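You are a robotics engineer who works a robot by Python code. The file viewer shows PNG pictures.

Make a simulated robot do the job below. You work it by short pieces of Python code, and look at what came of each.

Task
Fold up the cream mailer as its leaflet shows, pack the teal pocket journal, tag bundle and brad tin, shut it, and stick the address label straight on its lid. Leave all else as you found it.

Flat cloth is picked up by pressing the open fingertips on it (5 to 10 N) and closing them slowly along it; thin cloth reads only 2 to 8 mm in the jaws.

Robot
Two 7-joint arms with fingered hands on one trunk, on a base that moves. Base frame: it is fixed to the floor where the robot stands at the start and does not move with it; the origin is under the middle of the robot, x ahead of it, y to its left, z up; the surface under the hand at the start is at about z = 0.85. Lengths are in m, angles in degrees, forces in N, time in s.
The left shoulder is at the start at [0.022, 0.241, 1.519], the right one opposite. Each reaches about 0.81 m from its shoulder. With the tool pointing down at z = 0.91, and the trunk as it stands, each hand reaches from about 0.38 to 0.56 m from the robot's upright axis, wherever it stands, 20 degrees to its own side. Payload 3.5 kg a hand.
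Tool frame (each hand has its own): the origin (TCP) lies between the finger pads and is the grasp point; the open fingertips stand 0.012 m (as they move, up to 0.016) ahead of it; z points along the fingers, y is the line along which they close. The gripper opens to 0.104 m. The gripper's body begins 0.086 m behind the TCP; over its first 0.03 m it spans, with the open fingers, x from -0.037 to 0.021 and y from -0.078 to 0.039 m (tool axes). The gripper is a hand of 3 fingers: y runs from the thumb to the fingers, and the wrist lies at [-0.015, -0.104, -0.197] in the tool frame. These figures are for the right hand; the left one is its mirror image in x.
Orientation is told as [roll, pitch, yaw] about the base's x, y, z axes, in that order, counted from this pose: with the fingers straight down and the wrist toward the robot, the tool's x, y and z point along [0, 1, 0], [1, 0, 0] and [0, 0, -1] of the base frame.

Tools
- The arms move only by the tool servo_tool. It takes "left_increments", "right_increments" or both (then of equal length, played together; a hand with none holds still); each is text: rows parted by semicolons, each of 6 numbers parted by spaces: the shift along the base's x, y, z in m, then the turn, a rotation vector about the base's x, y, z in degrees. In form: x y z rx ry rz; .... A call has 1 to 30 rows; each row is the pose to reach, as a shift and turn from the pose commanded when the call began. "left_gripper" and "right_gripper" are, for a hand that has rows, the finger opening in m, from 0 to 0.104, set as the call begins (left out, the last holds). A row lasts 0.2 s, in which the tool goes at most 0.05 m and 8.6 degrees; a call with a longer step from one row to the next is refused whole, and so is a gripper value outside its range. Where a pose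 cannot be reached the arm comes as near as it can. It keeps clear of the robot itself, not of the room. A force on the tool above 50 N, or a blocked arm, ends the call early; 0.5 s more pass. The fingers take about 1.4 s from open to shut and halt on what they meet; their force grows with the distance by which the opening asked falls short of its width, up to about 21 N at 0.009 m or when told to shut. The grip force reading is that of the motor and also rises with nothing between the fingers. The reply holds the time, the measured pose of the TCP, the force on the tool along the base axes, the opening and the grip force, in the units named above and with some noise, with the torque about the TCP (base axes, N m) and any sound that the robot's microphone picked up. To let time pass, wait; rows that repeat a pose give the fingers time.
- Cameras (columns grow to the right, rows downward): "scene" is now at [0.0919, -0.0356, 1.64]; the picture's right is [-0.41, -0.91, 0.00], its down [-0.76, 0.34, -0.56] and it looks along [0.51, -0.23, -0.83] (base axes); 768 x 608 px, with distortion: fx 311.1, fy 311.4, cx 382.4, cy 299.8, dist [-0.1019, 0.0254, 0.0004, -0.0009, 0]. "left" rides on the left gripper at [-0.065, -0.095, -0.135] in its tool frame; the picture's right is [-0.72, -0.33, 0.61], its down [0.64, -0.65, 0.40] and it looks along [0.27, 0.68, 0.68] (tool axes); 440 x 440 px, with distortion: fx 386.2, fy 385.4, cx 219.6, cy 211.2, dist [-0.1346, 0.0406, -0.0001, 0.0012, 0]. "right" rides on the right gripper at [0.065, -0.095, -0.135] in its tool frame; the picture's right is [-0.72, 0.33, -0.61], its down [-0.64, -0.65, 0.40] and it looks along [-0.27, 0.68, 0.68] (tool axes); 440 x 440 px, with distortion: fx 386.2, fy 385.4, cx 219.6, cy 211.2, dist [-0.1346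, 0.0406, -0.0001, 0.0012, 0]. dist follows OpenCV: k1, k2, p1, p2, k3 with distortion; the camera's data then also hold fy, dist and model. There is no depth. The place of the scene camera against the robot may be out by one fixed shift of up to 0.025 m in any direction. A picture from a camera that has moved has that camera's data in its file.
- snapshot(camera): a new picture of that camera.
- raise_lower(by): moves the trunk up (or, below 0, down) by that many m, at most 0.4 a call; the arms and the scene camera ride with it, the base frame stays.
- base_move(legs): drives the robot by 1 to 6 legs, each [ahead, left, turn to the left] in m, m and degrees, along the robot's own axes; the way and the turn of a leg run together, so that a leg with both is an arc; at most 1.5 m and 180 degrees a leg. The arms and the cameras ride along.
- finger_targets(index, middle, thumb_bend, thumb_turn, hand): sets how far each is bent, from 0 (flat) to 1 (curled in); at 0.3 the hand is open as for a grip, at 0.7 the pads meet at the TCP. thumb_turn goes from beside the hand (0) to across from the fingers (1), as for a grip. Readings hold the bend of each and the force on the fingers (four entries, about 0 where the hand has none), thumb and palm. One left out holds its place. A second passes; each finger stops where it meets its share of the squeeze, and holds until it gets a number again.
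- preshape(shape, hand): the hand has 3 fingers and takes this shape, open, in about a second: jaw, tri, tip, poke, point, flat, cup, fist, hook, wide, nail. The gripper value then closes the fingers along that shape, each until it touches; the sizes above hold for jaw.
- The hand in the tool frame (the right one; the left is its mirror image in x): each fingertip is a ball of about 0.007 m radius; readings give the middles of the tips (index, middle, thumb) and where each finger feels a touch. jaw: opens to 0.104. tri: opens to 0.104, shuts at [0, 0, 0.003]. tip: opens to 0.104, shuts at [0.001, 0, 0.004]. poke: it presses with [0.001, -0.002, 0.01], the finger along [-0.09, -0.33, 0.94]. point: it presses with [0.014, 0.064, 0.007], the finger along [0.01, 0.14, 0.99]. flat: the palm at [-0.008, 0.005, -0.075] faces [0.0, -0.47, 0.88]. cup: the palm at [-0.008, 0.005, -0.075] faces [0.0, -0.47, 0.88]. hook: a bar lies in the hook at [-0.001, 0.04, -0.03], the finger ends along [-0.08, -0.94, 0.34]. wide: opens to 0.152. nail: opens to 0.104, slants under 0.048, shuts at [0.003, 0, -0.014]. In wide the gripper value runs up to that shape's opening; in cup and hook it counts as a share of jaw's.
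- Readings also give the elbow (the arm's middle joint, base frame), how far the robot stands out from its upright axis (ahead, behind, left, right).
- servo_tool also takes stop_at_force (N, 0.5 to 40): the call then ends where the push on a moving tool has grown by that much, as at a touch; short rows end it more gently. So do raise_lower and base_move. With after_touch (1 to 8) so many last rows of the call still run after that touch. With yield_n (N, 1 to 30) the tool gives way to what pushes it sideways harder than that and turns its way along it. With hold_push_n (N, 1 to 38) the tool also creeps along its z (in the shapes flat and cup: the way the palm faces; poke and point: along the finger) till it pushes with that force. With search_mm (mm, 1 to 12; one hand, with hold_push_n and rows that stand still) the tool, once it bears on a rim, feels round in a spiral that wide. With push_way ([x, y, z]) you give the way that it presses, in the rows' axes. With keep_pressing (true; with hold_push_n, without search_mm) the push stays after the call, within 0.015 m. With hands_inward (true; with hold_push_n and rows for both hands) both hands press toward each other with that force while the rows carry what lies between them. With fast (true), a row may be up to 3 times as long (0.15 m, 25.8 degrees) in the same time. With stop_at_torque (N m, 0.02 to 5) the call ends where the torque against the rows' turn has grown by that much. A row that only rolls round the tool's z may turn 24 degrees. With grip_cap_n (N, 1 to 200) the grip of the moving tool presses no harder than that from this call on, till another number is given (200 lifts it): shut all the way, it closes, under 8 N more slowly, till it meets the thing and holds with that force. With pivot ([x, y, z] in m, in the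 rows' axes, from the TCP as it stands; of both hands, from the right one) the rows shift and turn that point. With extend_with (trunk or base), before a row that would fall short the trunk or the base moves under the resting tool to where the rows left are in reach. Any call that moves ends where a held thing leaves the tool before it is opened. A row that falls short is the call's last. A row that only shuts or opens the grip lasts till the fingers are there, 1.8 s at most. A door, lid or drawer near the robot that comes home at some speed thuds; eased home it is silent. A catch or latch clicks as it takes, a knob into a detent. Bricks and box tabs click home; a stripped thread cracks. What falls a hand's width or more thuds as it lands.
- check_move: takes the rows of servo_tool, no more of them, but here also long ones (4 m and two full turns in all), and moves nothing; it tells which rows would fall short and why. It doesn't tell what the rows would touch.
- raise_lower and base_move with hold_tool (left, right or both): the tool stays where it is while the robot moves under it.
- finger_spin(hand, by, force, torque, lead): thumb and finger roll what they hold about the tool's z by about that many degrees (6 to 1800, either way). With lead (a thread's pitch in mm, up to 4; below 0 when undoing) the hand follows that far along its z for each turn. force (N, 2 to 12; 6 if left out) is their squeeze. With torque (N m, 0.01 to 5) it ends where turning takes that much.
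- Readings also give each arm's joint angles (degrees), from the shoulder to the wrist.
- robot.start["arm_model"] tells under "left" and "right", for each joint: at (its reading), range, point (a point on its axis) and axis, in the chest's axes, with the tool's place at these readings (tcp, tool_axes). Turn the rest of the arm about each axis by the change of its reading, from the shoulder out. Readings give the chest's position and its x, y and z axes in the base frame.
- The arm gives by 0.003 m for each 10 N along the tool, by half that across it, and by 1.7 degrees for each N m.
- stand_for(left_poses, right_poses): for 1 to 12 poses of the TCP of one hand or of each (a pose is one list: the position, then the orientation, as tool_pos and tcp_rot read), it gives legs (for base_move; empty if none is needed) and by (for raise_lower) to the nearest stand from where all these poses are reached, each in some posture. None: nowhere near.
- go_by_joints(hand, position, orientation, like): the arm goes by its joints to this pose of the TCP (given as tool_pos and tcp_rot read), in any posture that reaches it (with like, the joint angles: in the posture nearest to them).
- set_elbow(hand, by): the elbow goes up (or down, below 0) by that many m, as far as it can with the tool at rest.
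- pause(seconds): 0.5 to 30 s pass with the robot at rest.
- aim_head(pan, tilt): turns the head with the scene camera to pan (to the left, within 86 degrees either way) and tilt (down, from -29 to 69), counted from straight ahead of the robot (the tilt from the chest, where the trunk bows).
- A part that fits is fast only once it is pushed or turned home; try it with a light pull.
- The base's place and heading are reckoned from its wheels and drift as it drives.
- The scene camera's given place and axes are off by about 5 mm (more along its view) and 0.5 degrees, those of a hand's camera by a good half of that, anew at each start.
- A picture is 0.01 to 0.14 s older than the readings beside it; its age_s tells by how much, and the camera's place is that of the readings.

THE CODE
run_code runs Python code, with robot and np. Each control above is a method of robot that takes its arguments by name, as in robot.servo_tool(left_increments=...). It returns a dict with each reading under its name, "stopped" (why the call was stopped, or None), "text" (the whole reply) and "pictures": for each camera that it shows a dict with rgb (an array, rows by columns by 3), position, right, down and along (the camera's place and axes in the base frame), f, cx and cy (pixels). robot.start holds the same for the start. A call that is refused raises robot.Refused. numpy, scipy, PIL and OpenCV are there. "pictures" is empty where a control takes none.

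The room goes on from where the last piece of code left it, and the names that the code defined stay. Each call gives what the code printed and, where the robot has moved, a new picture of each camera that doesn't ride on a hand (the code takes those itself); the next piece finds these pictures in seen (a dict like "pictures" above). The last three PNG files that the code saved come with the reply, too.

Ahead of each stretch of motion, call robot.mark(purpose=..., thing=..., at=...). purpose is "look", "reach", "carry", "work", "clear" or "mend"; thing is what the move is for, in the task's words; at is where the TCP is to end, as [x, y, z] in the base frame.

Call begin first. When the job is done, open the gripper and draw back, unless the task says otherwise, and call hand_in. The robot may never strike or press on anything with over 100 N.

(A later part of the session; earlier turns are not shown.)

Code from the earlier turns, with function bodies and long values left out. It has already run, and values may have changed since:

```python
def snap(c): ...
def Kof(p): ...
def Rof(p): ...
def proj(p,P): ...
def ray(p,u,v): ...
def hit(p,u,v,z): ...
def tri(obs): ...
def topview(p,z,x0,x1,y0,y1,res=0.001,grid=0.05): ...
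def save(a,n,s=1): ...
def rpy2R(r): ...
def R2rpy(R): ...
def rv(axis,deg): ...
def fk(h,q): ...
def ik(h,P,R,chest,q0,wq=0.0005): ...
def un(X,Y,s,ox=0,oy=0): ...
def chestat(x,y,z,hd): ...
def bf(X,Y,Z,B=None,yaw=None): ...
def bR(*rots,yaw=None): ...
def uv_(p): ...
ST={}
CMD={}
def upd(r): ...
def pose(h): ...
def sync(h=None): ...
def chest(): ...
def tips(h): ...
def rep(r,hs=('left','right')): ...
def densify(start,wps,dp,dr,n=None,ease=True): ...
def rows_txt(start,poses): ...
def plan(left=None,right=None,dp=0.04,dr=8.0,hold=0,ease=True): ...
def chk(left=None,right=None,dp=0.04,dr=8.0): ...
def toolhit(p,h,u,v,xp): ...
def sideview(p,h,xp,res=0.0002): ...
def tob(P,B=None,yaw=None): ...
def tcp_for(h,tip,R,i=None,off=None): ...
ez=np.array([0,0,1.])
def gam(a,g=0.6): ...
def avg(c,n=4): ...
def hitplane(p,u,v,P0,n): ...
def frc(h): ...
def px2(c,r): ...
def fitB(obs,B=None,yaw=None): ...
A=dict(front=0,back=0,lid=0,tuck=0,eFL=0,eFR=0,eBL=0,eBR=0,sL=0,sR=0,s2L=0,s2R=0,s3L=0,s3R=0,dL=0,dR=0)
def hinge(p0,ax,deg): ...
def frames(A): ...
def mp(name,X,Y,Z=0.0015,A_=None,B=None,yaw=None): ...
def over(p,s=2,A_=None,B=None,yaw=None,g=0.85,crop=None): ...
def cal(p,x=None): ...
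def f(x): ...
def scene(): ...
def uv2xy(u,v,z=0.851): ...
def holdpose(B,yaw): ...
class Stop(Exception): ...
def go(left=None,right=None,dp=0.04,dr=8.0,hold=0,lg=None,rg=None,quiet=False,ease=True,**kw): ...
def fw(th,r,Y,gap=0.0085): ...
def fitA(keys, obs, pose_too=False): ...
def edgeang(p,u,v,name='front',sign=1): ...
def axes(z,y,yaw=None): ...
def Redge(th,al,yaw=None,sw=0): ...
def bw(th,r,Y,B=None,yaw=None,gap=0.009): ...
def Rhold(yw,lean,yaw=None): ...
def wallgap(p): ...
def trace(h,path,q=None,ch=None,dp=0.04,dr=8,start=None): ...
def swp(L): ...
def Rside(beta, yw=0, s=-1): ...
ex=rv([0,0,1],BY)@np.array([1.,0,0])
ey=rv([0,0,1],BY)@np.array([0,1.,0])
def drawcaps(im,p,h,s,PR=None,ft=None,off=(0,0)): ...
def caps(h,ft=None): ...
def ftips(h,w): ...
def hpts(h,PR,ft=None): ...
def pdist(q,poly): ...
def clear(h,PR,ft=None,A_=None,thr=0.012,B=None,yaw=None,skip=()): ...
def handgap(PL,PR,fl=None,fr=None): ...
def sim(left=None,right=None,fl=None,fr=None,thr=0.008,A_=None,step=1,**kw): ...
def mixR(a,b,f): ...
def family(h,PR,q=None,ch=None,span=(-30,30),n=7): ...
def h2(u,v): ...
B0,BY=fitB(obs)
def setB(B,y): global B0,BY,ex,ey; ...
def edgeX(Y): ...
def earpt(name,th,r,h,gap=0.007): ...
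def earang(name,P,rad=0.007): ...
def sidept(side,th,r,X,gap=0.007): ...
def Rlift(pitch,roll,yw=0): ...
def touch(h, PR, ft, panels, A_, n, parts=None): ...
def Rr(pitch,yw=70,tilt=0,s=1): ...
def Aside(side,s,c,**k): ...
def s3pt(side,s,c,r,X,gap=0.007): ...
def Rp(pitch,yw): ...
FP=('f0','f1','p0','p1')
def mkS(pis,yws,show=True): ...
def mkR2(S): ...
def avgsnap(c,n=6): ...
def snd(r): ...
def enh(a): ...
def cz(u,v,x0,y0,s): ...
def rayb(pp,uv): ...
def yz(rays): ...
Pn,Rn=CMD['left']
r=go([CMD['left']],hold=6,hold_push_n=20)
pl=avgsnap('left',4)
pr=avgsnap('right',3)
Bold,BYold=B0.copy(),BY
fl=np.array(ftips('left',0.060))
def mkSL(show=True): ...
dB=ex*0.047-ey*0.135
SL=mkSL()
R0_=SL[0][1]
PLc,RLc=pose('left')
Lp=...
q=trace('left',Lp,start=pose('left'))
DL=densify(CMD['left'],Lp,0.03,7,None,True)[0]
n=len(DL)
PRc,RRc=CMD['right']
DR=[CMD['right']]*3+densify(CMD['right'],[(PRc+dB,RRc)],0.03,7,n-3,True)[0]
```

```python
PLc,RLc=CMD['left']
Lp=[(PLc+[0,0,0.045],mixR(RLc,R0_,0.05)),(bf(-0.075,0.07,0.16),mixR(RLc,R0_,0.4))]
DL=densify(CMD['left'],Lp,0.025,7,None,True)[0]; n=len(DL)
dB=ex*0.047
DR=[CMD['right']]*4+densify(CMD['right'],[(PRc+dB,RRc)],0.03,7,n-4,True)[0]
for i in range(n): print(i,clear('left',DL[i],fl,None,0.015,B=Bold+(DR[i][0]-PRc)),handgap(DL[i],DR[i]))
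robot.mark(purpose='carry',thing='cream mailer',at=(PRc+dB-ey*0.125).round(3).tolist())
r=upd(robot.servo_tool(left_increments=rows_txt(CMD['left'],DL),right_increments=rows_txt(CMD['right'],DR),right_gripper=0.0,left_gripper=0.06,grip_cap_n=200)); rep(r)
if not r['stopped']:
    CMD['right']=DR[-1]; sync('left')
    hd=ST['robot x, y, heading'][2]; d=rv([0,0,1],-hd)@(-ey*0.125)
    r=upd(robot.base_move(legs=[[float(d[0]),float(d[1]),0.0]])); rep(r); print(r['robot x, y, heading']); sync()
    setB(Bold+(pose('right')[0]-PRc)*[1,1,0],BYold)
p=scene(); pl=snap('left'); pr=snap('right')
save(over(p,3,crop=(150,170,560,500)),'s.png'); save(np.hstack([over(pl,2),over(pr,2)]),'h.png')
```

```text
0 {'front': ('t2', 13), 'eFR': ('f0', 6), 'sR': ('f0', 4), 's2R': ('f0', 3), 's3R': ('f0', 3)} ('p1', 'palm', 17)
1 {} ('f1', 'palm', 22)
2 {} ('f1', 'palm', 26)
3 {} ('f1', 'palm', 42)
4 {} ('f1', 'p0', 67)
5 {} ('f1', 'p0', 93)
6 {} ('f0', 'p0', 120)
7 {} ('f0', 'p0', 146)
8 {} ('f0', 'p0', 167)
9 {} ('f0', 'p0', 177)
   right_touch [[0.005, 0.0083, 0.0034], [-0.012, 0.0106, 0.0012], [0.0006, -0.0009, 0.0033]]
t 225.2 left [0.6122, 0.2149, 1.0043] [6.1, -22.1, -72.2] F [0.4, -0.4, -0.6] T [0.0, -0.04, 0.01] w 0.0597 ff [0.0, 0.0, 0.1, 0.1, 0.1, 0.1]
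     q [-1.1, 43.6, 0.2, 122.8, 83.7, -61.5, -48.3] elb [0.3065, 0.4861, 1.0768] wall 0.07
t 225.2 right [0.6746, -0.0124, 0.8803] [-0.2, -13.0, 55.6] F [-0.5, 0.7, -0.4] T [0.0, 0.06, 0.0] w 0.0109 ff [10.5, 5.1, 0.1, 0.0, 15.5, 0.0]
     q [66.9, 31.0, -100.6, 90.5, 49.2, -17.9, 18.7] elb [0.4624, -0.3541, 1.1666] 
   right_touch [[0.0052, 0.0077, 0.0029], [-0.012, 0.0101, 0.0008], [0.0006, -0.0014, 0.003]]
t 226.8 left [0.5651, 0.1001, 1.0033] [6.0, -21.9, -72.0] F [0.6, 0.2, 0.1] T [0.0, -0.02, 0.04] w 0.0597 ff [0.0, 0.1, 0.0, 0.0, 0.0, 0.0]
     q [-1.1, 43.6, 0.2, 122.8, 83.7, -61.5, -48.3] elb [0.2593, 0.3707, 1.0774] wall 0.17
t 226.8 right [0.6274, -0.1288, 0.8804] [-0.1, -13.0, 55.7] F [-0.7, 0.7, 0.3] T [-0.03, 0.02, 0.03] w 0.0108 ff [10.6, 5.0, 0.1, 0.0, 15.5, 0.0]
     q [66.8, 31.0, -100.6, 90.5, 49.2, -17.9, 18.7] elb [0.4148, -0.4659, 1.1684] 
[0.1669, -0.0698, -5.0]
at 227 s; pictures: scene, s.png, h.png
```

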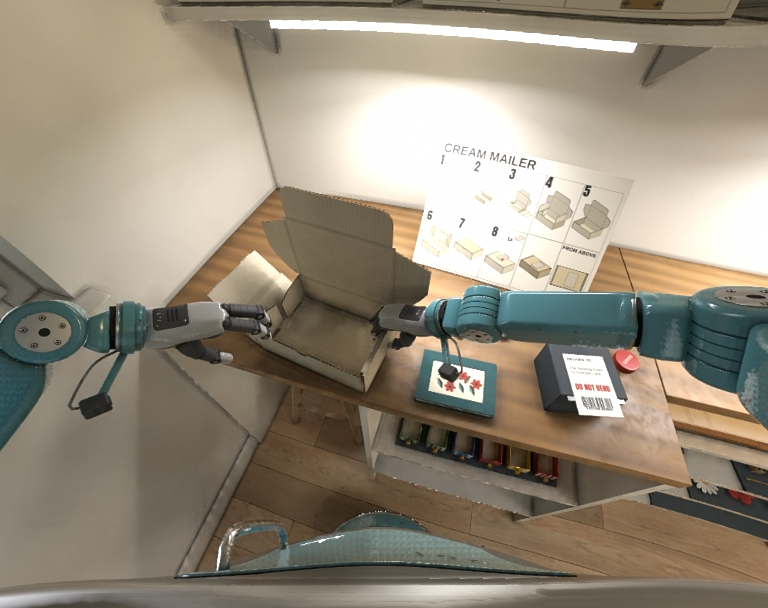

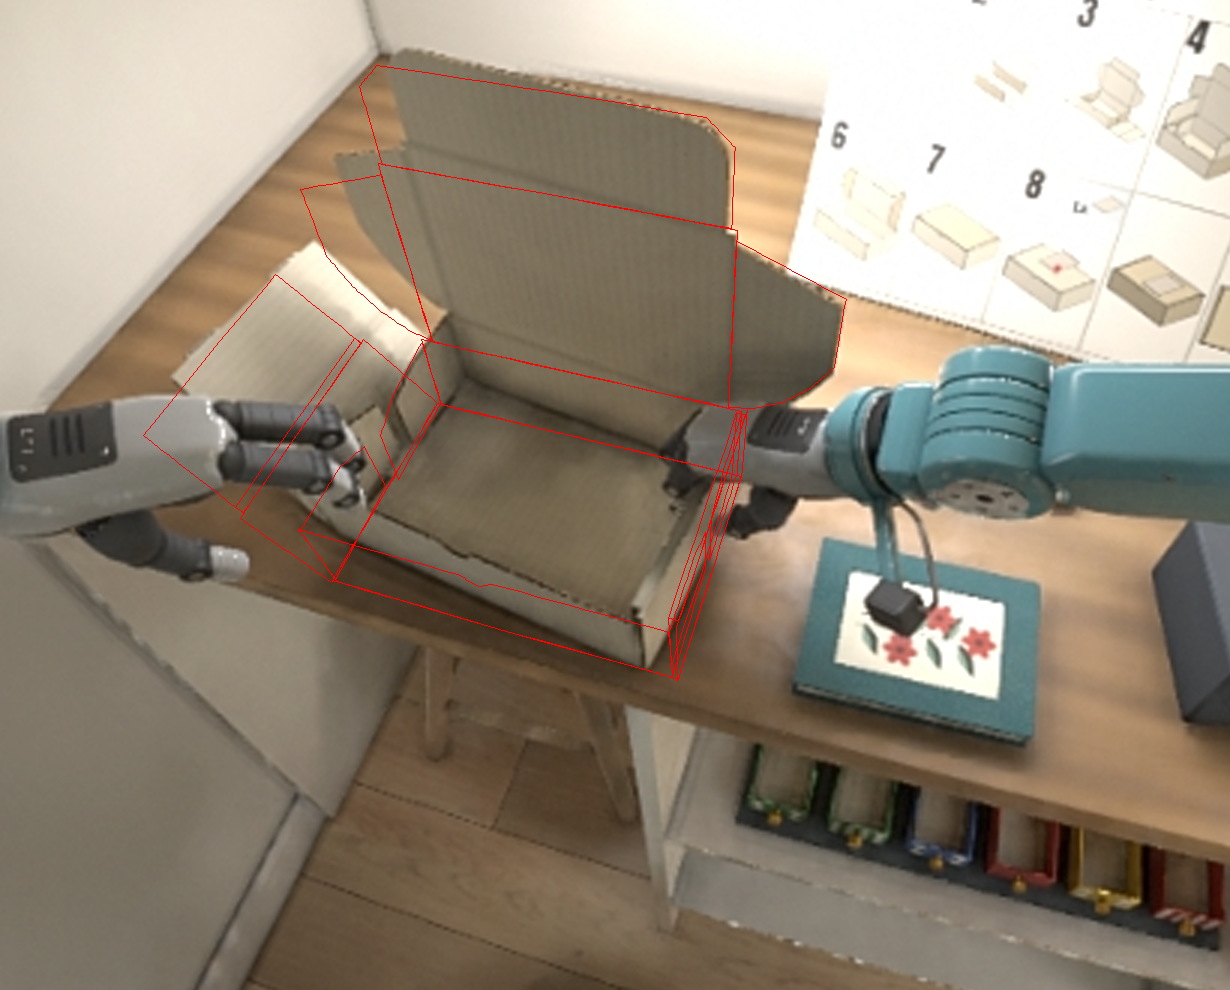

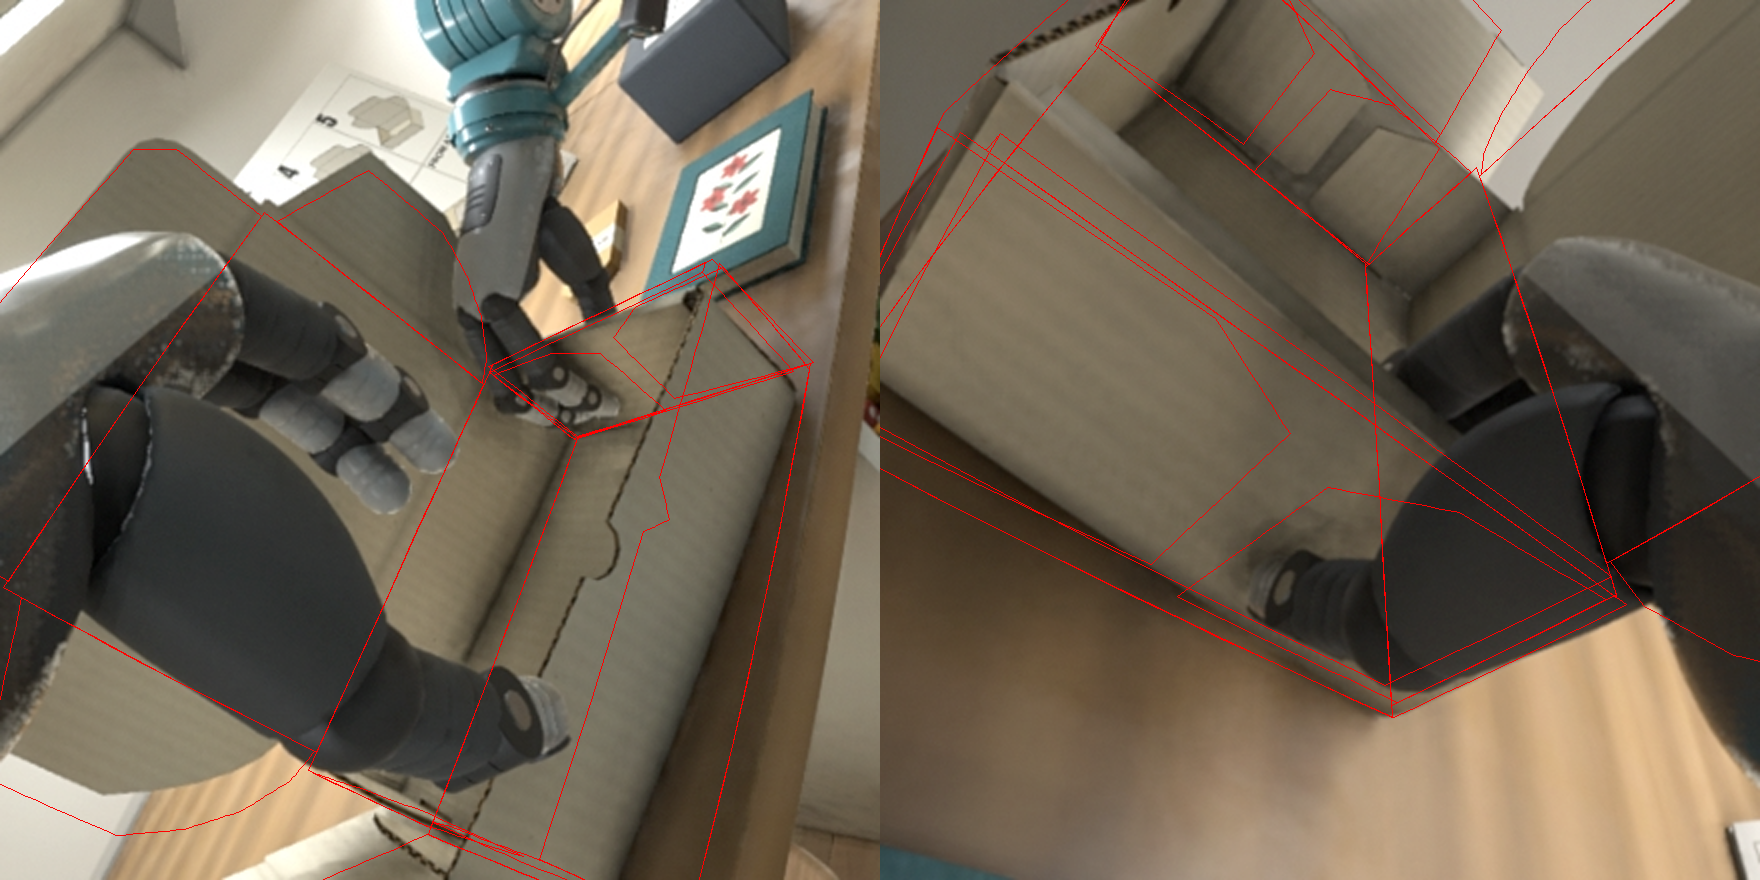

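```python
def s3(u,v): return cz(u,v,150,170,3)
obs=[(p,(-0.0817,-0.1227,0.003),s3(648,668)),(p,(0.079,0.115,0.003),s3(464,378)),(pl,(-0.0817,-0.1227,0.003),h2(795,392)),(p,(-0.086,-0.118,0.078),s3(635,610))]
Bn,yn=fitB(obs); print(uv_(Bn))
piv=pose('right')[0]; dy=-20.5-yn
Bt=piv+rv([0,0,1],dy)@(Bn-piv); Bt[2]=0.851; setB(Bt,-20.5); print(dy,uv_(Bt),uv_(bf(-0.082,0.122,0)),uv_(bf(-0.082,-0.122,0)))
Rt=[(piv-ez*0.003,rv([0,0,1],dy+1.0)@CMD['right'][1])]
def mkSL(show=True):
    sch=[(50,0,0.045,-0.03,52,-12),(62,14,0.044,-0.022,47,-20),(76,22,0.043,-0.01,40,-34),(89,30,0.044,0.003,33,-50),(90,60,0.044,0.012,26,-62),(90,90,0.046,0.02,20,-71),(90,112,0.050,0.028,16,-77),(90,130,0.057,0.032,14,-80)]
    S=[]
    for s,c,rr,X,pi,yw in sch:
        R=Rp(pi,yw); a=Aside('L',s,c); PR=tcp_for('left',s3pt('L',s,c,rr,X),R,off=fl[1]); t_=np.radians(s+c)
        PR=touch('left',PR,fl,['s3L'],a,-ey*np.sin(t_)+ez*np.cos(t_),FP); S.append(PR)
        if show: print(s,c,'mid',tob(PR[0]+R@fl[1]).round(3),'th',tob(PR[0]+R@fl[2]).round(3),clear('left',PR,fl,a,0.012))
    return S
fl=np.array(ST['left_fingertips'])
SL=mkSL(); R0_=SL[0][1]; PLc,RLc=pose('left')
Lp=[(bf(-0.135,0.17,0.15),mixR(RLc,R0_,0.55)),(bf(-0.145,0.232,0.10),mixR(RLc,R0_,0.92)),(SL[0][0]+ey*0.014-ex*0.075+ez*0.008,R0_)]
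sim(Lp,Rt,dp=0.03,thr=0.015); q=trace('left',Lp); print(); trace('left',SL,q=q,start=Lp[-1],dp=0.015,dr=4); trace('right',Rt)
```

```text
fit [ 6.72600e-01 -9.90000e-03 -2.83301e+01] res [ 1.1 -0.9 -0.3 -0.8  0.7  1.   0.6  1. ]
[0.63  0.234]
7.830123891172587 [0.613 0.233] [0.53  0.354] [0.533 0.11 ]
50 0 mid [-0.03   0.232  0.073] th [-0.079  0.231  0.015] {'s3L': ('p0', -5), 'TABLE': ('t2', 7)}
62 14 mid [-0.022  0.196  0.109] th [-0.075  0.203  0.055] {'s3L': ('f0', 0), 'WALL': ('wrist', 25)}
76 22 mid [-0.01   0.156  0.126] th [-0.065  0.179  0.078] {'s3L': ('f0', 0), 'WALL': ('wrist', 22)}
89 30 mid [0.003 0.116 0.13 ] th [-0.047  0.157  0.09 ] {'s3L': ('f0', 0)}
90 60 mid [0.012 0.087 0.115] th [-0.03   0.142  0.083] {'sL': ('t2', 12), 's2L': ('t2', 12), 's3L': ('f0', 0)}
90 90 mid [0.02  0.071 0.09 ] th [-0.014  0.135  0.065] {'eFL': ('t2', 8), 'sL': ('t2', 4), 's2L': ('t2', 7), 's3L': ('f1', 0)}
90 112 mid [0.028 0.067 0.069] th [0.001 0.135 0.05 ] {'eFL': ('t2', 10), 'eBL': ('t2', 11), 'sL': ('t2', 5), 's2L': ('t1', 9), 's3L': ('f1', 0)}
90 130 mid [0.032 0.067 0.049] th [0.008 0.137 0.032] {'sL': ('t0', 3), 's2L': ('t0', 3), 's3L': ('f1', 0)}
0 L[-0.123  0.074  0.152] {} R[ 0.017 -0.126  0.029] {'eFR': ('f0', 14), 'eBR': ('f1', -4), 'sR': ('f1', -1), 's2R': ('p1', 2), 's3R': ('f1', -7)}  
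1 L[-0.126  0.095  0.152] {} R[ 0.017 -0.126  0.029] {'eFR': ('f0', 14), 'eBR': ('f1', -4), 'sR': ('f1', -1), 's2R': ('p1', 2), 's3R': ('f1', -7)}  
2 L[-0.129  0.124  0.151] {} R[ 0.017 -0.126  0.028] {'eFR': ('f0', 14), 'eBR': ('f1', -4), 'sR': ('f1', 0), 's2R': ('p1', 2), 's3R': ('f1', -6)}  
3 L[-0.133  0.153  0.15 ] {} R[ 0.017 -0.126  0.028] {'eFR': ('f0', 13), 'eBR': ('f0', -4), 'sR': ('f0', 0), 's2R': ('p1', 2), 's3R': ('f0', -6)}  
4 L[-0.137  0.179  0.142] {} R[ 0.017 -0.126  0.028] {'eFR': ('f0', 13), 'eBR': ('f0', -4), 'sR': ('f0', 0), 's2R': ('p0', 2), 's3R': ('f0', -6)}  
5 L[-0.14   0.202  0.124] {'WALL': ('wrist', 26)} R[ 0.017 -0.126  0.028] {'eFR': ('f0', 13), 'eBR': ('f0', -4), 'sR': ('f0', 0), 's2R': ('p0', 2), 's3R': ('f0', -6)}  
6 L[-0.144  0.224  0.106] {'WALL': ('wrist', 10)} R[ 0.017 -0.126  0.027] {'eFR': ('f0', 13), 'eBR': ('f0', -4), 'sR': ('f0', 0), 's2R': ('p0', 2), 's3R': ('f0', -6)}  
7 L[-0.14   0.235  0.082] {'WALL': ('wrist', 7)} R[ 0.017 -0.126  0.027] {'eFR': ('f0', 13), 'eBR': ('f0', -4), 'sR': ('f0', 0), 's2R': ('p0', 2), 's3R': ('f0', -6)}  
8 L[-0.135  0.239  0.061] {'WALL': ('wrist', 14)} R[ 0.017 -0.126  0.027] {'base': ('t2', 15), 'eFR': ('f0', 12), 'eBR': ('f0', -4), 'sR': ('f0', 0), 's2R': ('p0', 1), 's3R': ('f0', -6)}  
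9 L[-0.133  0.241  0.054] {'WALL': ('wrist', 19)} R[ 0.017 -0.126  0.026] {'base': ('t2', 15), 'eFR': ('f0', 12), 'eBR': ('f0', -4), 'sR': ('f0', -1), 's2R': ('p0', 1), 's3R': ('f0', -7)}  
0 [-17.  31.  24. 114. 100. -55. -69.] err 0.000 0 elb [0.18 0.34 1.05] wr [0.46 0.36 1.09] wall 0.219 0.119
1 [-14.  19.  32.  96. 112. -58. -89.] err 0.000 0 elb [0.18 0.28 1.02] wr [0.43 0.4  1.  ] wall 0.267 0.066
2 [ -9.  16.  32.  84. 114. -60. -99.] err 0.000 0 elb [0.2  0.26 1.01] wr [0.44 0.4  0.94] wall 0.277 0.076

0 [   2.   15.   25.   76.  109.  -55. -100.] err 0.000 0 elb [0.26 0.25 1.01] wr [0.5  0.36 0.94] wall 0.271 0.091
1 [  0.  20.  18.  88. 102. -54. -84.] err 0.000 0 elb [0.25 0.28 1.02] wr [0.52 0.35 0.99] wall 0.248 0.084
2 [  7.  28.  10.  88.  99. -62. -76.] err 0.000 0 elb [0.29 0.31 1.04] wr [0.57 0.34 1.04] wall 0.208 0.077
3 [ 21.  31.  -1.  80.  97. -74. -75.] err 0.000 0 elb [0.35 0.31 1.06] wr [0.63 0.32 1.07] wall 0.186 0.092
4 [ 32.  30. -11.  71.  93. -82. -79.] err 0.000 0 elb [0.39 0.29 1.08] wr [0.67 0.29 1.08] wall 0.189 0.110
5 [ 41.  26. -18.  59.  88. -87. -86.] err 0.000 0 elb [0.43 0.27 1.09] wr [0.71 0.26 1.08] wall 0.203 0.156
6 [ 49.  22. -23.  47.  85. -90. -94.] err 0.000 0 elb [0.46 0.25 1.11] wr [0.73 0.24 1.07] wall 0.222 0.165
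7 [  54.   19.  -26.   35.   82.  -90. -102.] err 0.000 0 elb [0.48 0.23 1.13] wr [0.75 0.23 1.06] wall 0.240 0.168
0 [  70.   29. -105.   85.   88.  -14.  -22.] err 0.000 0 elb [ 0.43 -0.46  1.18] wr [ 0.58 -0.27  1.05]
at 227 s; pictures: none, as the robot has not moved
```

```python
def mkSL(show=True):
    sch=[(50,0,0.040,-0.04,54,-2),(62,14,0.044,-0.032,48,-12),(76,22,0.043,-0.02,41,-28),(89,30,0.044,-0.006,33,-47),(90,60,0.044,0.004,26,-60),(90,90,0.046,0.012,20,-69),(90,112,0.050,0.016,16,-73),(90,130,0.057,0.018,14,-75)]
    S=[]
    for s,c,rr,X,pi,yw in sch:
        R=Rp(pi,yw); a=Aside('L',s,c); PR=tcp_for('left',s3pt('L',s,c,rr,X)+(ey*0.012 if s==50 else 0),R,off=fl[1]); t_=np.radians(s+c)
        PR=touch('left',PR,fl,['s3L'],a,-ey*np.sin(t_)+ez*np.cos(t_),FP); S.append(PR)
        if show: print(s,c,'mid',tob(PR[0]+R@fl[1]).round(3),'th',tob(PR[0]+R@fl[2]).round(3),clear('left',PR,fl,a,0.012))
    return S
SL=mkSL(); R0_=SL[0][1]
Lp=[(bf(-0.135,0.16,0.15),mixR(RLc,R0_,0.65)),(bf(-0.145,0.225,0.105),mixR(RLc,R0_,1.0)),(SL[0][0]+ey*0.008-ex*0.07+ez*0.003,R0_)]
sim(Lp,dp=0.03,thr=0.015); q=trace('left',Lp); print(); trace('left',SL,q=q,start=Lp[-1],dp=0.015,dr=4)
```

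```text
50 0 mid [-0.04  0.24  0.07] th [-0.086  0.23   0.01 ] {'s3L': ('p0', 0), 'TABLE': ('t2', 2)}
62 14 mid [-0.032  0.2    0.109] th [-0.085  0.199  0.053] {'s3L': ('p0', 0)}
76 22 mid [-0.02   0.157  0.126] th [-0.076  0.174  0.078] {'s3L': ('f0', 0)}
89 30 mid [-0.006  0.117  0.13 ] th [-0.058  0.156  0.09 ] {'s3L': ('f0', 0)}
90 60 mid [0.004 0.087 0.115] th [-0.04   0.14   0.083] {'sL': ('t2', 11), 's2L': ('t2', 11), 's3L': ('f0', 0)}
90 90 mid [0.012 0.071 0.09 ] th [-0.024  0.134  0.065] {'eFL': ('t2', 7), 'sL': ('t2', 3), 's2L': ('t2', 6), 's3L': ('f1', 0)}
90 112 mid [0.016 0.067 0.069] th [-0.016  0.133  0.05 ] {'eFL': ('t2', 6), 'sL': ('t2', 2), 's2L': ('t1', 7), 's3L': ('f1', 0)}
90 130 mid [0.018 0.067 0.049] th [-0.012  0.135  0.032] {'eFL': ('t2', 7), 'sL': ('t0', 2), 's2L': ('t0', 2), 's3L': ('f1', 0)}
0 L[-0.122  0.071  0.152] {}  
1 L[-0.124  0.083  0.152] {}  
2 L[-0.127  0.102  0.151] {}  
3 L[-0.13   0.122  0.151] {}  
4 L[-0.133  0.142  0.15 ] {}  
5 L[-0.135  0.163  0.148] {}  
6 L[-0.139  0.186  0.132] {}  
7 L[-0.143  0.21   0.116] {}  
8 L[-0.143  0.227  0.095] {}  
9 L[-0.139  0.233  0.068] {}  
10 L[-0.136  0.237  0.051] {}  
11 L[-0.135  0.238  0.045] {}  
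0 [-22.  24.  25. 120.  95. -45. -68.] err 0.000 0 elb [0.15 0.3  1.04] wr [0.43 0.33 1.07] wall 0.259 0.145
1 [-18.   9.  33. 104. 110. -47. -91.] err 0.000 0 elb [0.15 0.23 1.01] wr [0.4  0.36 0.99] wall 0.324 0.120
2 [ -11.    8.   34.   88.  114.  -53. -103.] err 0.000 0 elb [0.18 0.22 1.  ] wr [0.41 0.36 0.93] wall 0.320 0.119

0 [  -2.    7.   28.   82.  109.  -48. -104.] err 0.000 0 elb [0.23 0.22 1.  ] wr [0.48 0.33 0.92] wall 0.310 0.127
1 [ -5.  16.  20.  95.  99. -46. -83.] err 0.000 0 elb [0.22 0.26 1.01] wr [0.49 0.33 0.99] wall 0.276 0.112
2 [  1.  26.  12.  95.  96. -55. -73.] err 0.000 0 elb [0.26 0.3  1.03] wr [0.54 0.33 1.04] wall 0.223 0.095
3 [ 16.  32.   1.  86.  96. -70. -72.] err 0.000 0 elb [0.33 0.32 1.05] wr [0.61 0.32 1.07] wall 0.187 0.098
4 [ 29.  31. -10.  76.  93. -80. -76.] err 0.000 0 elb [0.38 0.3  1.07] wr [0.66 0.29 1.08] wall 0.187 0.113
5 [ 37.  28. -17.  65.  89. -85. -82.] err 0.000 0 elb [0.42 0.28 1.09] wr [0.69 0.26 1.08] wall 0.197 0.159
6 [ 42.  26. -21.  59.  85. -87. -87.] err 0.000 0 elb [0.43 0.27 1.09] wr [0.71 0.24 1.07] wall 0.207 0.168
7 [ 44.  24. -23.  52.  84. -87. -91.] err 0.000 0 elb [0.44 0.26 1.1 ] wr [0.72 0.24 1.06] wall 0.214 0.172
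at 227 s; pictures: none, as the robot has not moved
```

```python
Pa=tcp_for('left',bf(-0.045,0.240,0.090),R0_,off=fl[0])
Lp=[(bf(-0.138,0.16,0.15),mixR(RLc,R0_,0.65)),(bf(-0.145,0.228,0.11),R0_),(Pa[0]-ex*0.045+ez*0.01,R0_)]
sim(Lp+[Pa],dp=0.03,thr=0.015)
robot.mark(purpose='reach',thing='cream mailer left roll flap',at=Lp[-1][0].round(3).tolist())
r=go(Lp,Rt,dp=0.03,dr=7)
p=scene(); pl=snap('left'); pr=snap('right')
save(over(p,3,crop=(150,170,560,500)),'s.png'); save(np.hstack([over(pl,2),over(pr,2)]),'h.png')
```

```text
0 L[-0.122  0.07   0.152] {}  
1 L[-0.124  0.08   0.152] {}  
2 L[-0.127  0.097  0.152] {}  
3 L[-0.131  0.117  0.151] {}  
4 L[-0.134  0.136  0.151] {}  
5 L[-0.137  0.155  0.15 ] {}  
6 L[-0.14   0.178  0.139] {}  
7 L[-0.142  0.202  0.125] {}  
8 L[-0.145  0.226  0.111] {}  
9 L[-0.13   0.237  0.091] {}  
10 L[-0.113  0.246  0.071] {}  
11 L[-0.089  0.246  0.066] {'s3L': ('f0', 13)}  
12 L[-0.075  0.246  0.063] {'s3L': ('p0', 11)}  
13 L[-0.07   0.246  0.062] {'s3L': ('p0', 11)}  
   right_touch [[0.005, 0.0076, 0.0029], [-0.0114, 0.0086, 0.0009], [-0.0005, -0.0011, 0.0025]]
t 229.7 left [0.635, 0.2671, 0.9234] [0.2, -54.2, -22.7] F [-0.5, -0.1, 0.7] T [-0.02, -0.01, 0.03] w 0.0597 ff [0.1, 0.0, 0.0, 0.1, 0.0, 0.1]
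     q [-11.0, 12.8, 29.2, 91.0, 115.5, -46.2, -99.3] elb [0.1894, 0.2494, 1.0119] wall 0.29
t 229.7 right [0.6282, -0.1294, 0.8779] [-0.1, -13.1, 64.4] F [-0.1, 1.7, 2.4] T [-0.01, 0.02, -0.04] w 0.0107 ff [12.6, 4.9, 0.1, 0.0, 16.5, 0.1]
     q [87.1, 21.2, -132.0, 85.2, 73.3, 4.8, 11.8] elb [0.4629, -0.431, 1.245]
at 230 s; pictures: scene, s.png, h.png
```

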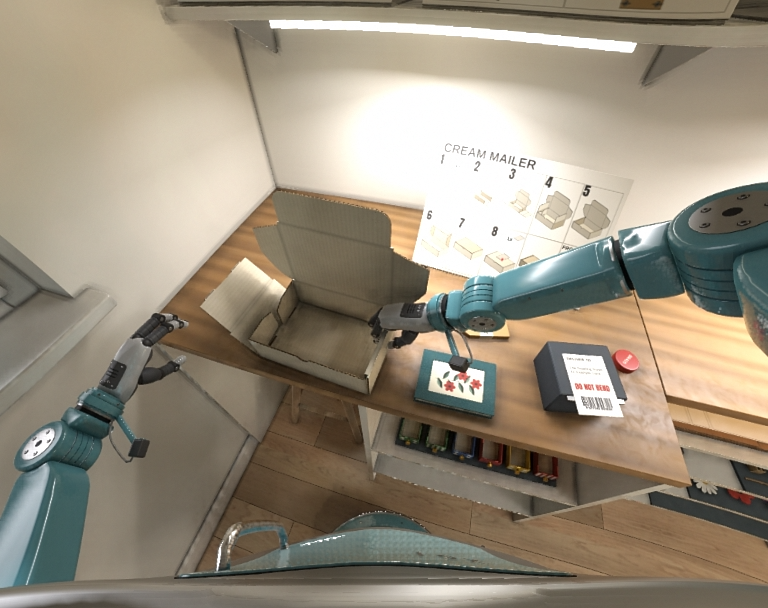

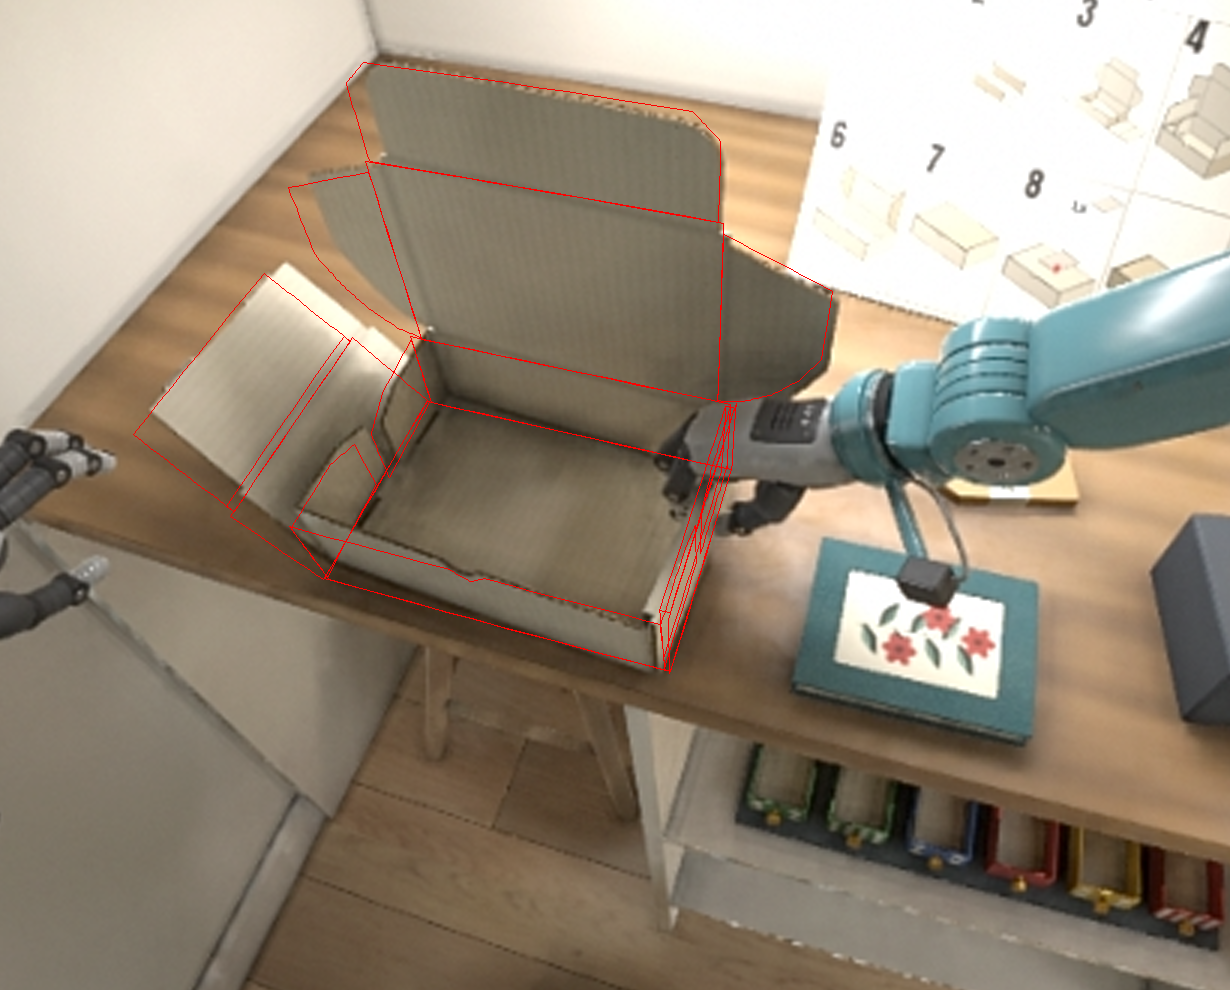

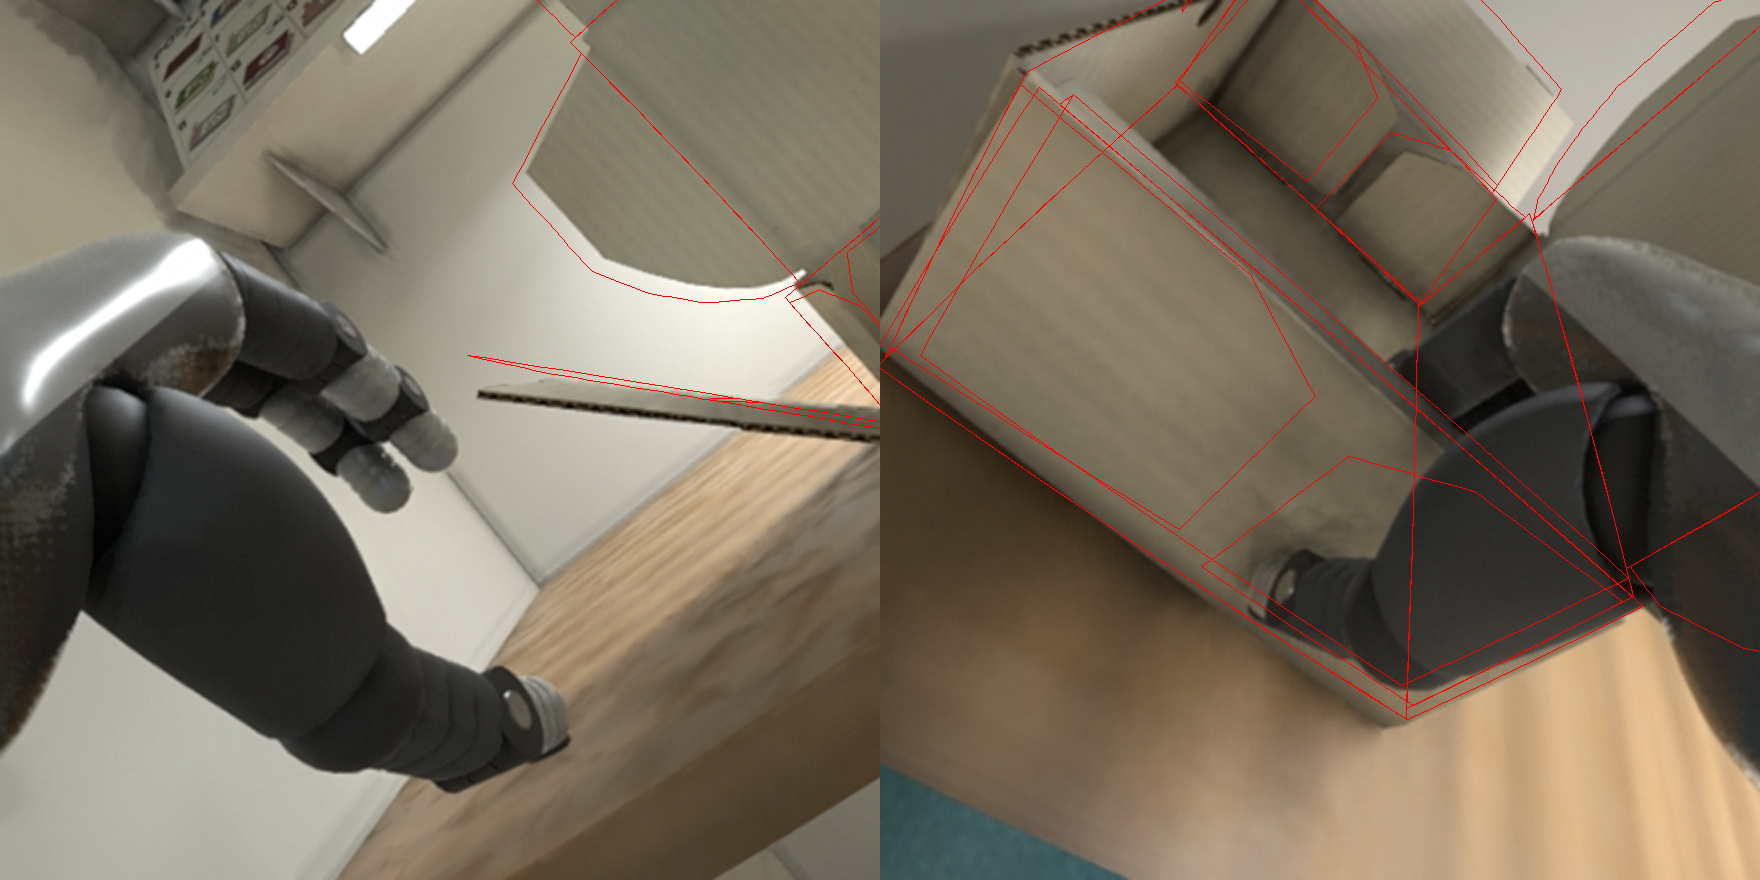

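```python
obs=[(p,(-0.0817,-0.1227,0.001),s3(664,670)),(p,(0.079,0.116,0.003),s3(446,396)),(p,(-0.086,-0.118,0.076),s3(645,620)),(p,(-0.086,0.118,0.076),s3(297,515))]
Bn,yn=fitB(obs); setB(Bn,yn)
fr=np.array(ftips('right',0.055))
RRH=Rp(-3,72)
Pr=(bf(0.012,-0.1215,0.019),RRH)
sync('right'); Pc,Rc=CMD['right']
W=[(Pc,Rc),(Pc,Rc)]+densify((Pc,Rc),[Pr],0.01,5,None,True)[0]
for w in W[2:]: print(clear('right',w,fr,None,0.01))
chk(right=[Pr]); trace('right',[Pr])
robot.mark(purpose='work',thing='cream mailer base (hold down)',at=Pr[0].round(3).tolist())
LOOSE=True
r=upd(robot.servo_tool(right_increments=rows_txt(CMD['right'],W),right_gripper=0.055)); rep(r,('right',)); snd(r); sync('right')
print([tob(x).round(4) for x in tips('right')])
p=scene(); pl=snap('left'); pr=snap('right')
save(over(p,3,crop=(150,170,560,500)),'s.png'); save(np.hstack([over(pl,2),over(pr,2)]),'h.png')
```

```text
fit [ 6.61100e-01 -6.60000e-03 -2.33224e+01] res [ 0.1  0.9 -1.2 -1.   2.2  0.8 -1.7 -1.9]
{'s2R': ('p1', 10), 's3R': ('p1', 10), 'TABLE': ('t2', 8)}
{'TABLE': ('t2', 8)}
{'TABLE': ('t2', 9)}
{'base': ('f1', 8), 'sR': ('t0', 7), 's2R': ('t0', 7), 'TABLE': ('t2', 9)}
{'base': ('f1', 4), 'sR': ('t0', 3), 's2R': ('t0', 3), 's3R': ('t0', 8), 'TABLE': ('f1', 7)}
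{'base': ('f0', 3), 'sR': ('t0', 1), 's2R': ('t0', 1), 's3R': ('t0', 6), 'TABLE': ('f0', 5)}
every row is in reach
right fingertips at the last pose, as now bent (base frame): [[0.628, -0.11, 0.865], [0.642, -0.119, 0.866], [0.62, -0.126, 0.867]]
0 [  79.   20. -113.   88.   54.  -31.   36.] err 0.000 0 elb [ 0.46 -0.42  1.21] wr [ 0.57 -0.2   1.07] 
t 232.8 right [0.6238, -0.1227, 0.8685] [0.1, 3.1, 48.6] F [0.1, 0.5, 0.0] T [-0.02, -0.02, -0.03] w 0.0544 ff [0.0, 0.1, 0.1, 0.0, 0.1, 0.0]
     q [74.2, 21.4, -106.3, 87.1, 53.6, -35.4, 30.2] elb [0.449, -0.4226, 1.1901] 
[]
[array([ 0.0167, -0.0874,  0.0119]), array([ 0.0326, -0.0921,  0.0114]), array([ 0.001 , -0.1547,  0.0162])]
at 233 s; pictures: scene, s.png, h.png
```

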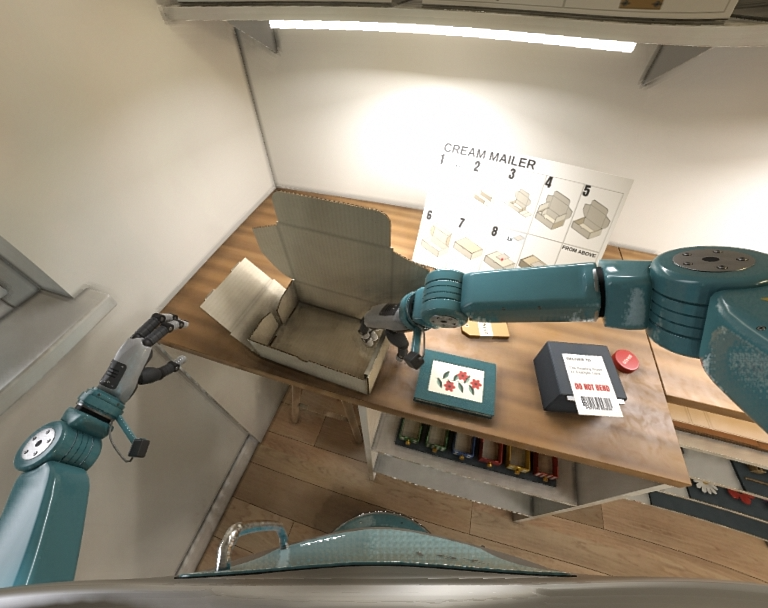

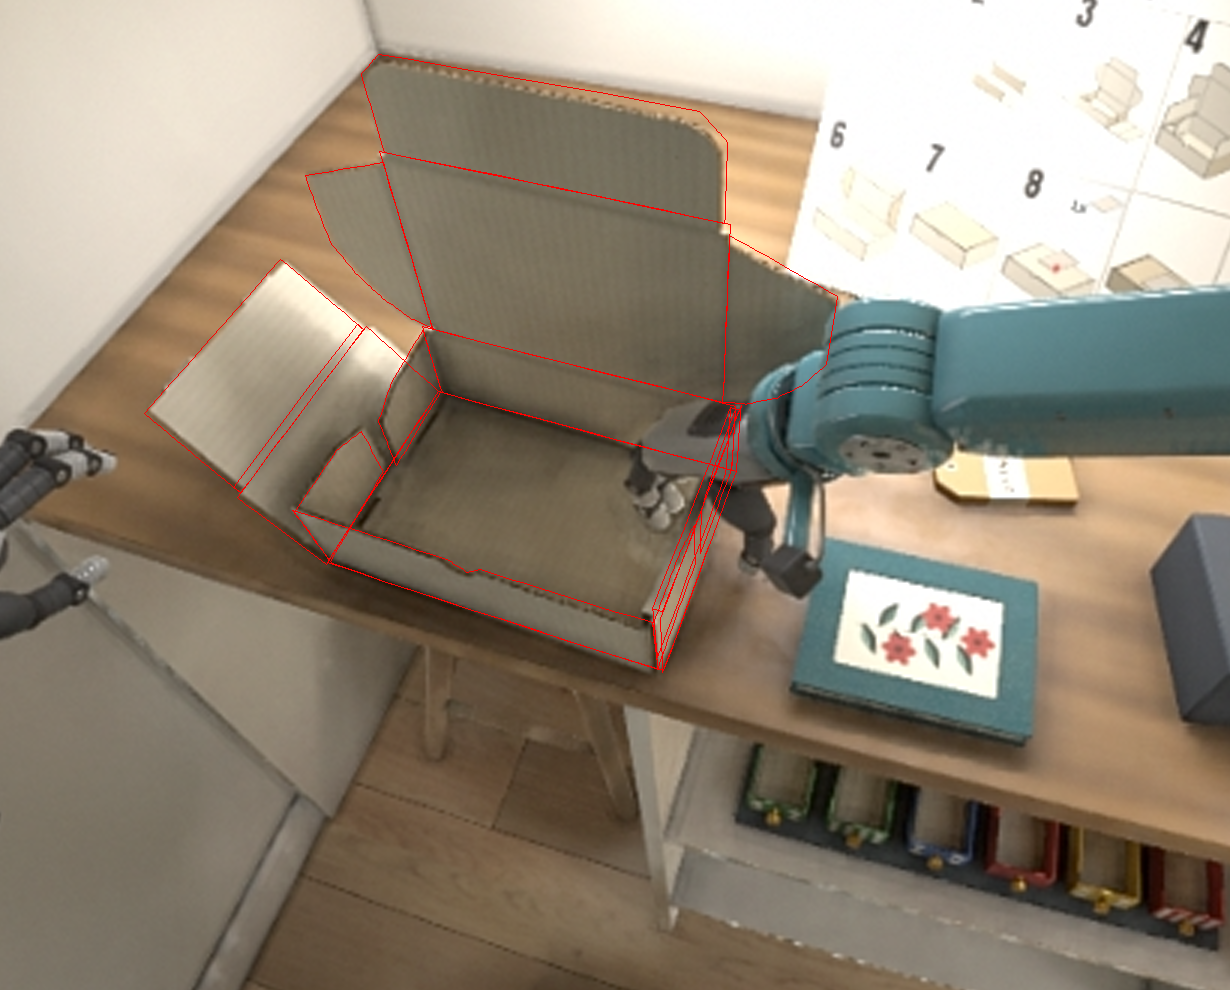

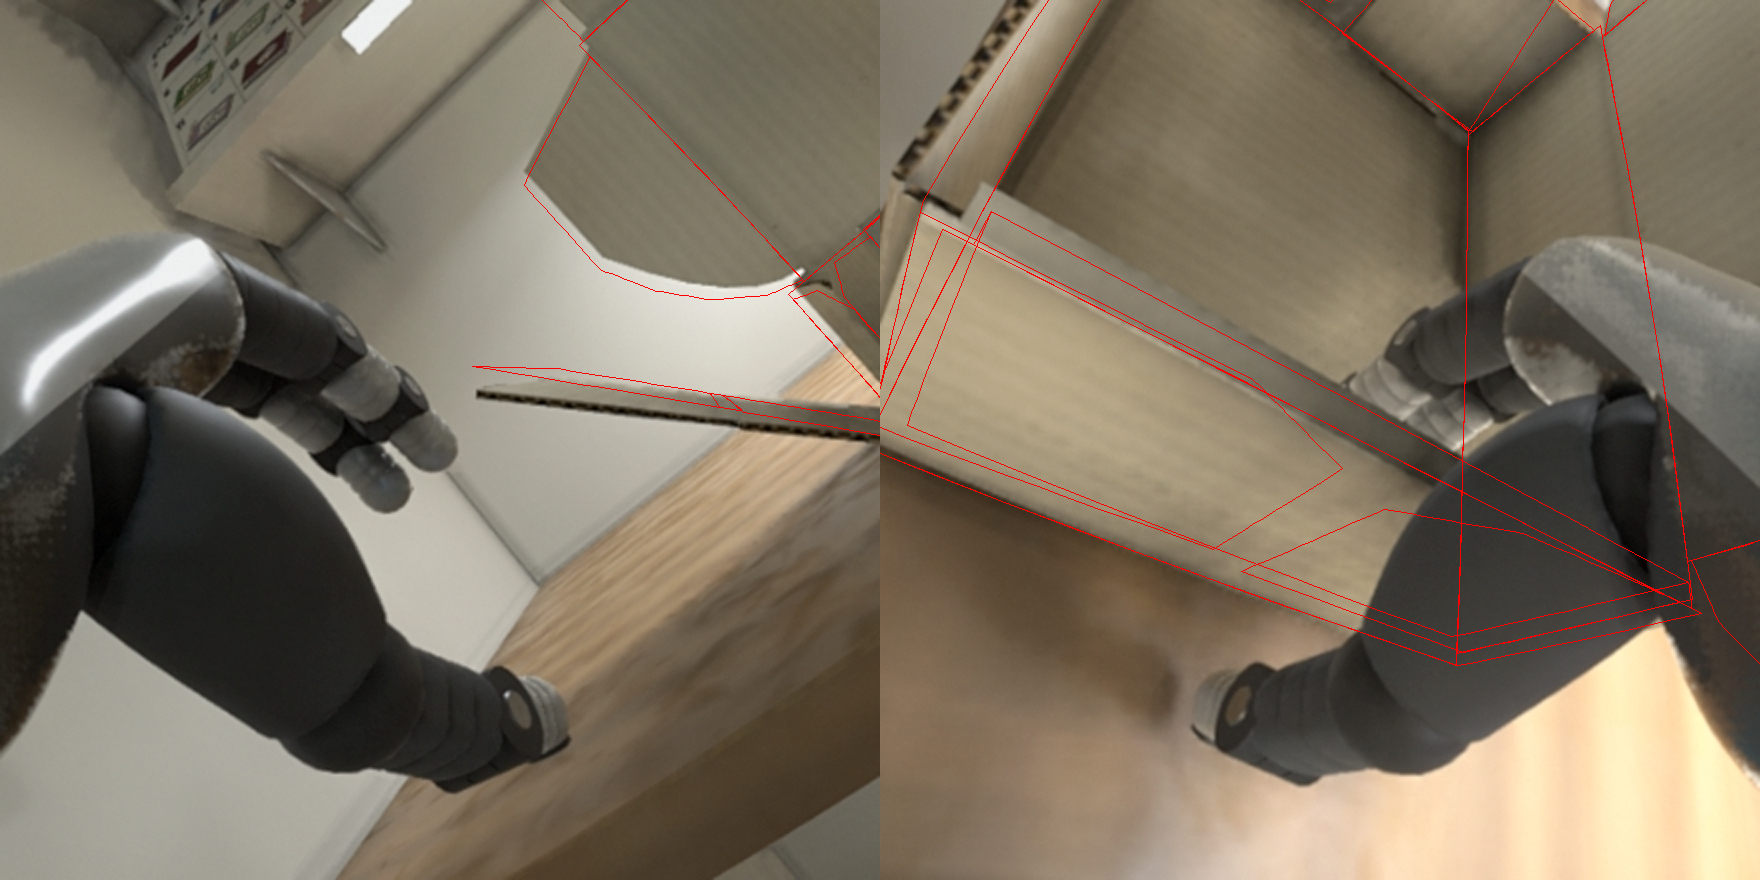

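```python
obs=[(p,(-0.0817,-0.1227,0.001),s3(664,670)),(p,(0.079,0.116,0.003),s3(446,396)),(p,(-0.086,0.118,0.076),s3(297,515)),(pr,(0.027,0.1155,0.0025),h2(1381,72)),(pr,(0.059,0.1155,0.0025),h2(1436,113)),(pr,(-0.082,-0.1227,0.0775),h2(918,203)),(pl,(0.0805,0.113,0.077),h2(800,276))]
Bn,yn=fitB(obs); setB(Bn,yn)
a,_,_=fitA(['sL'],[(pl,'s3L',(-0.075,0.2735),h2(478,394))]); A.update(sL=a['sL'])
robot.mark(purpose='work',thing='cream mailer base (hold down)',at=(CMD['right'][0]-[0,0,0.004]).round(3).tolist())
r=go(right=[(CMD['right'][0]-[0,0,0.003],CMD['right'][1])],hold=2,hold_push_n=15,keep_pressing=True)
SL=mkSL(False); R0_=SL[0][1]
Pa=tcp_for('left',bf(-0.045,0.238,0.090),R0_,off=fl[0])
robot.mark(purpose='work',thing='cream mailer left roll flap',at=SL[5][0].round(3).tolist())
r=go([Pa]+SL[1:6],dp=0.018,dr=6)
p=scene(); pl=snap('left'); pr=snap('right'); a=Aside('L',90,90)
save(over(p,3,A_=a,crop=(150,170,560,500)),'s.png'); save(np.hstack([over(pl,2,A_=a),over(pr,2,A_=a)]),'h.png')
```

```text
fit [ 6.60200e-01 -6.40000e-03 -2.46728e+01] res [-1.4  2.5 -0.  -1.3 -2.  -2.9  0.7 -1.   0.8  0.5 -0.9  1.3 -1.5  2.5]
fit {'sL': np.float64(47.2589)} res [-4.1 -0.4]
   left_mean force [0.28, 0.3, -0.09]
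   right_mean force [-0.81, -2.3, 15.77]
   right_touch [[0.0105, 0.0331, 0.0119], [-0.0085, 0.032, 0.012], None]
t 233.9 right [0.6262, -0.1207, 0.8656] [0.0, 1.7, 48.6] F [-0.4, -2.7, 17.4] T [0.49, -0.28, -0.04] w 0.0526 ff [13.8, 3.0, 0.1, 0.1, 0.0, 0.0]
     q [73.0, 21.5, -105.9, 86.3, 52.1, -33.7, 30.2] elb [0.4486, -0.4241, 1.1875] 
   left_touch [[-0.0097, 0.0401, 0.0111], [0.0075, 0.0361, 0.0128], None]
   right_touch [[0.01, 0.0375, 0.0116], [-0.0083, 0.034, 0.0116], None]
t 238.8 left [0.6911, 0.0909, 0.9325] [0.3, -20.1, -93.9] F [-0.4, 1.5, 3.0] T [-0.06, -0.01, 0.02] w 0.0606 ff [0.6, 1.5, 0.0, 0.0, 0.0, 0.1]
     q [44.5, 27.3, -23.9, 55.4, 92.8, -86.7, -88.7] elb [0.439, 0.2739, 1.1085] wall 0.20
at 239 s; pictures: scene, s.png, h.png
```

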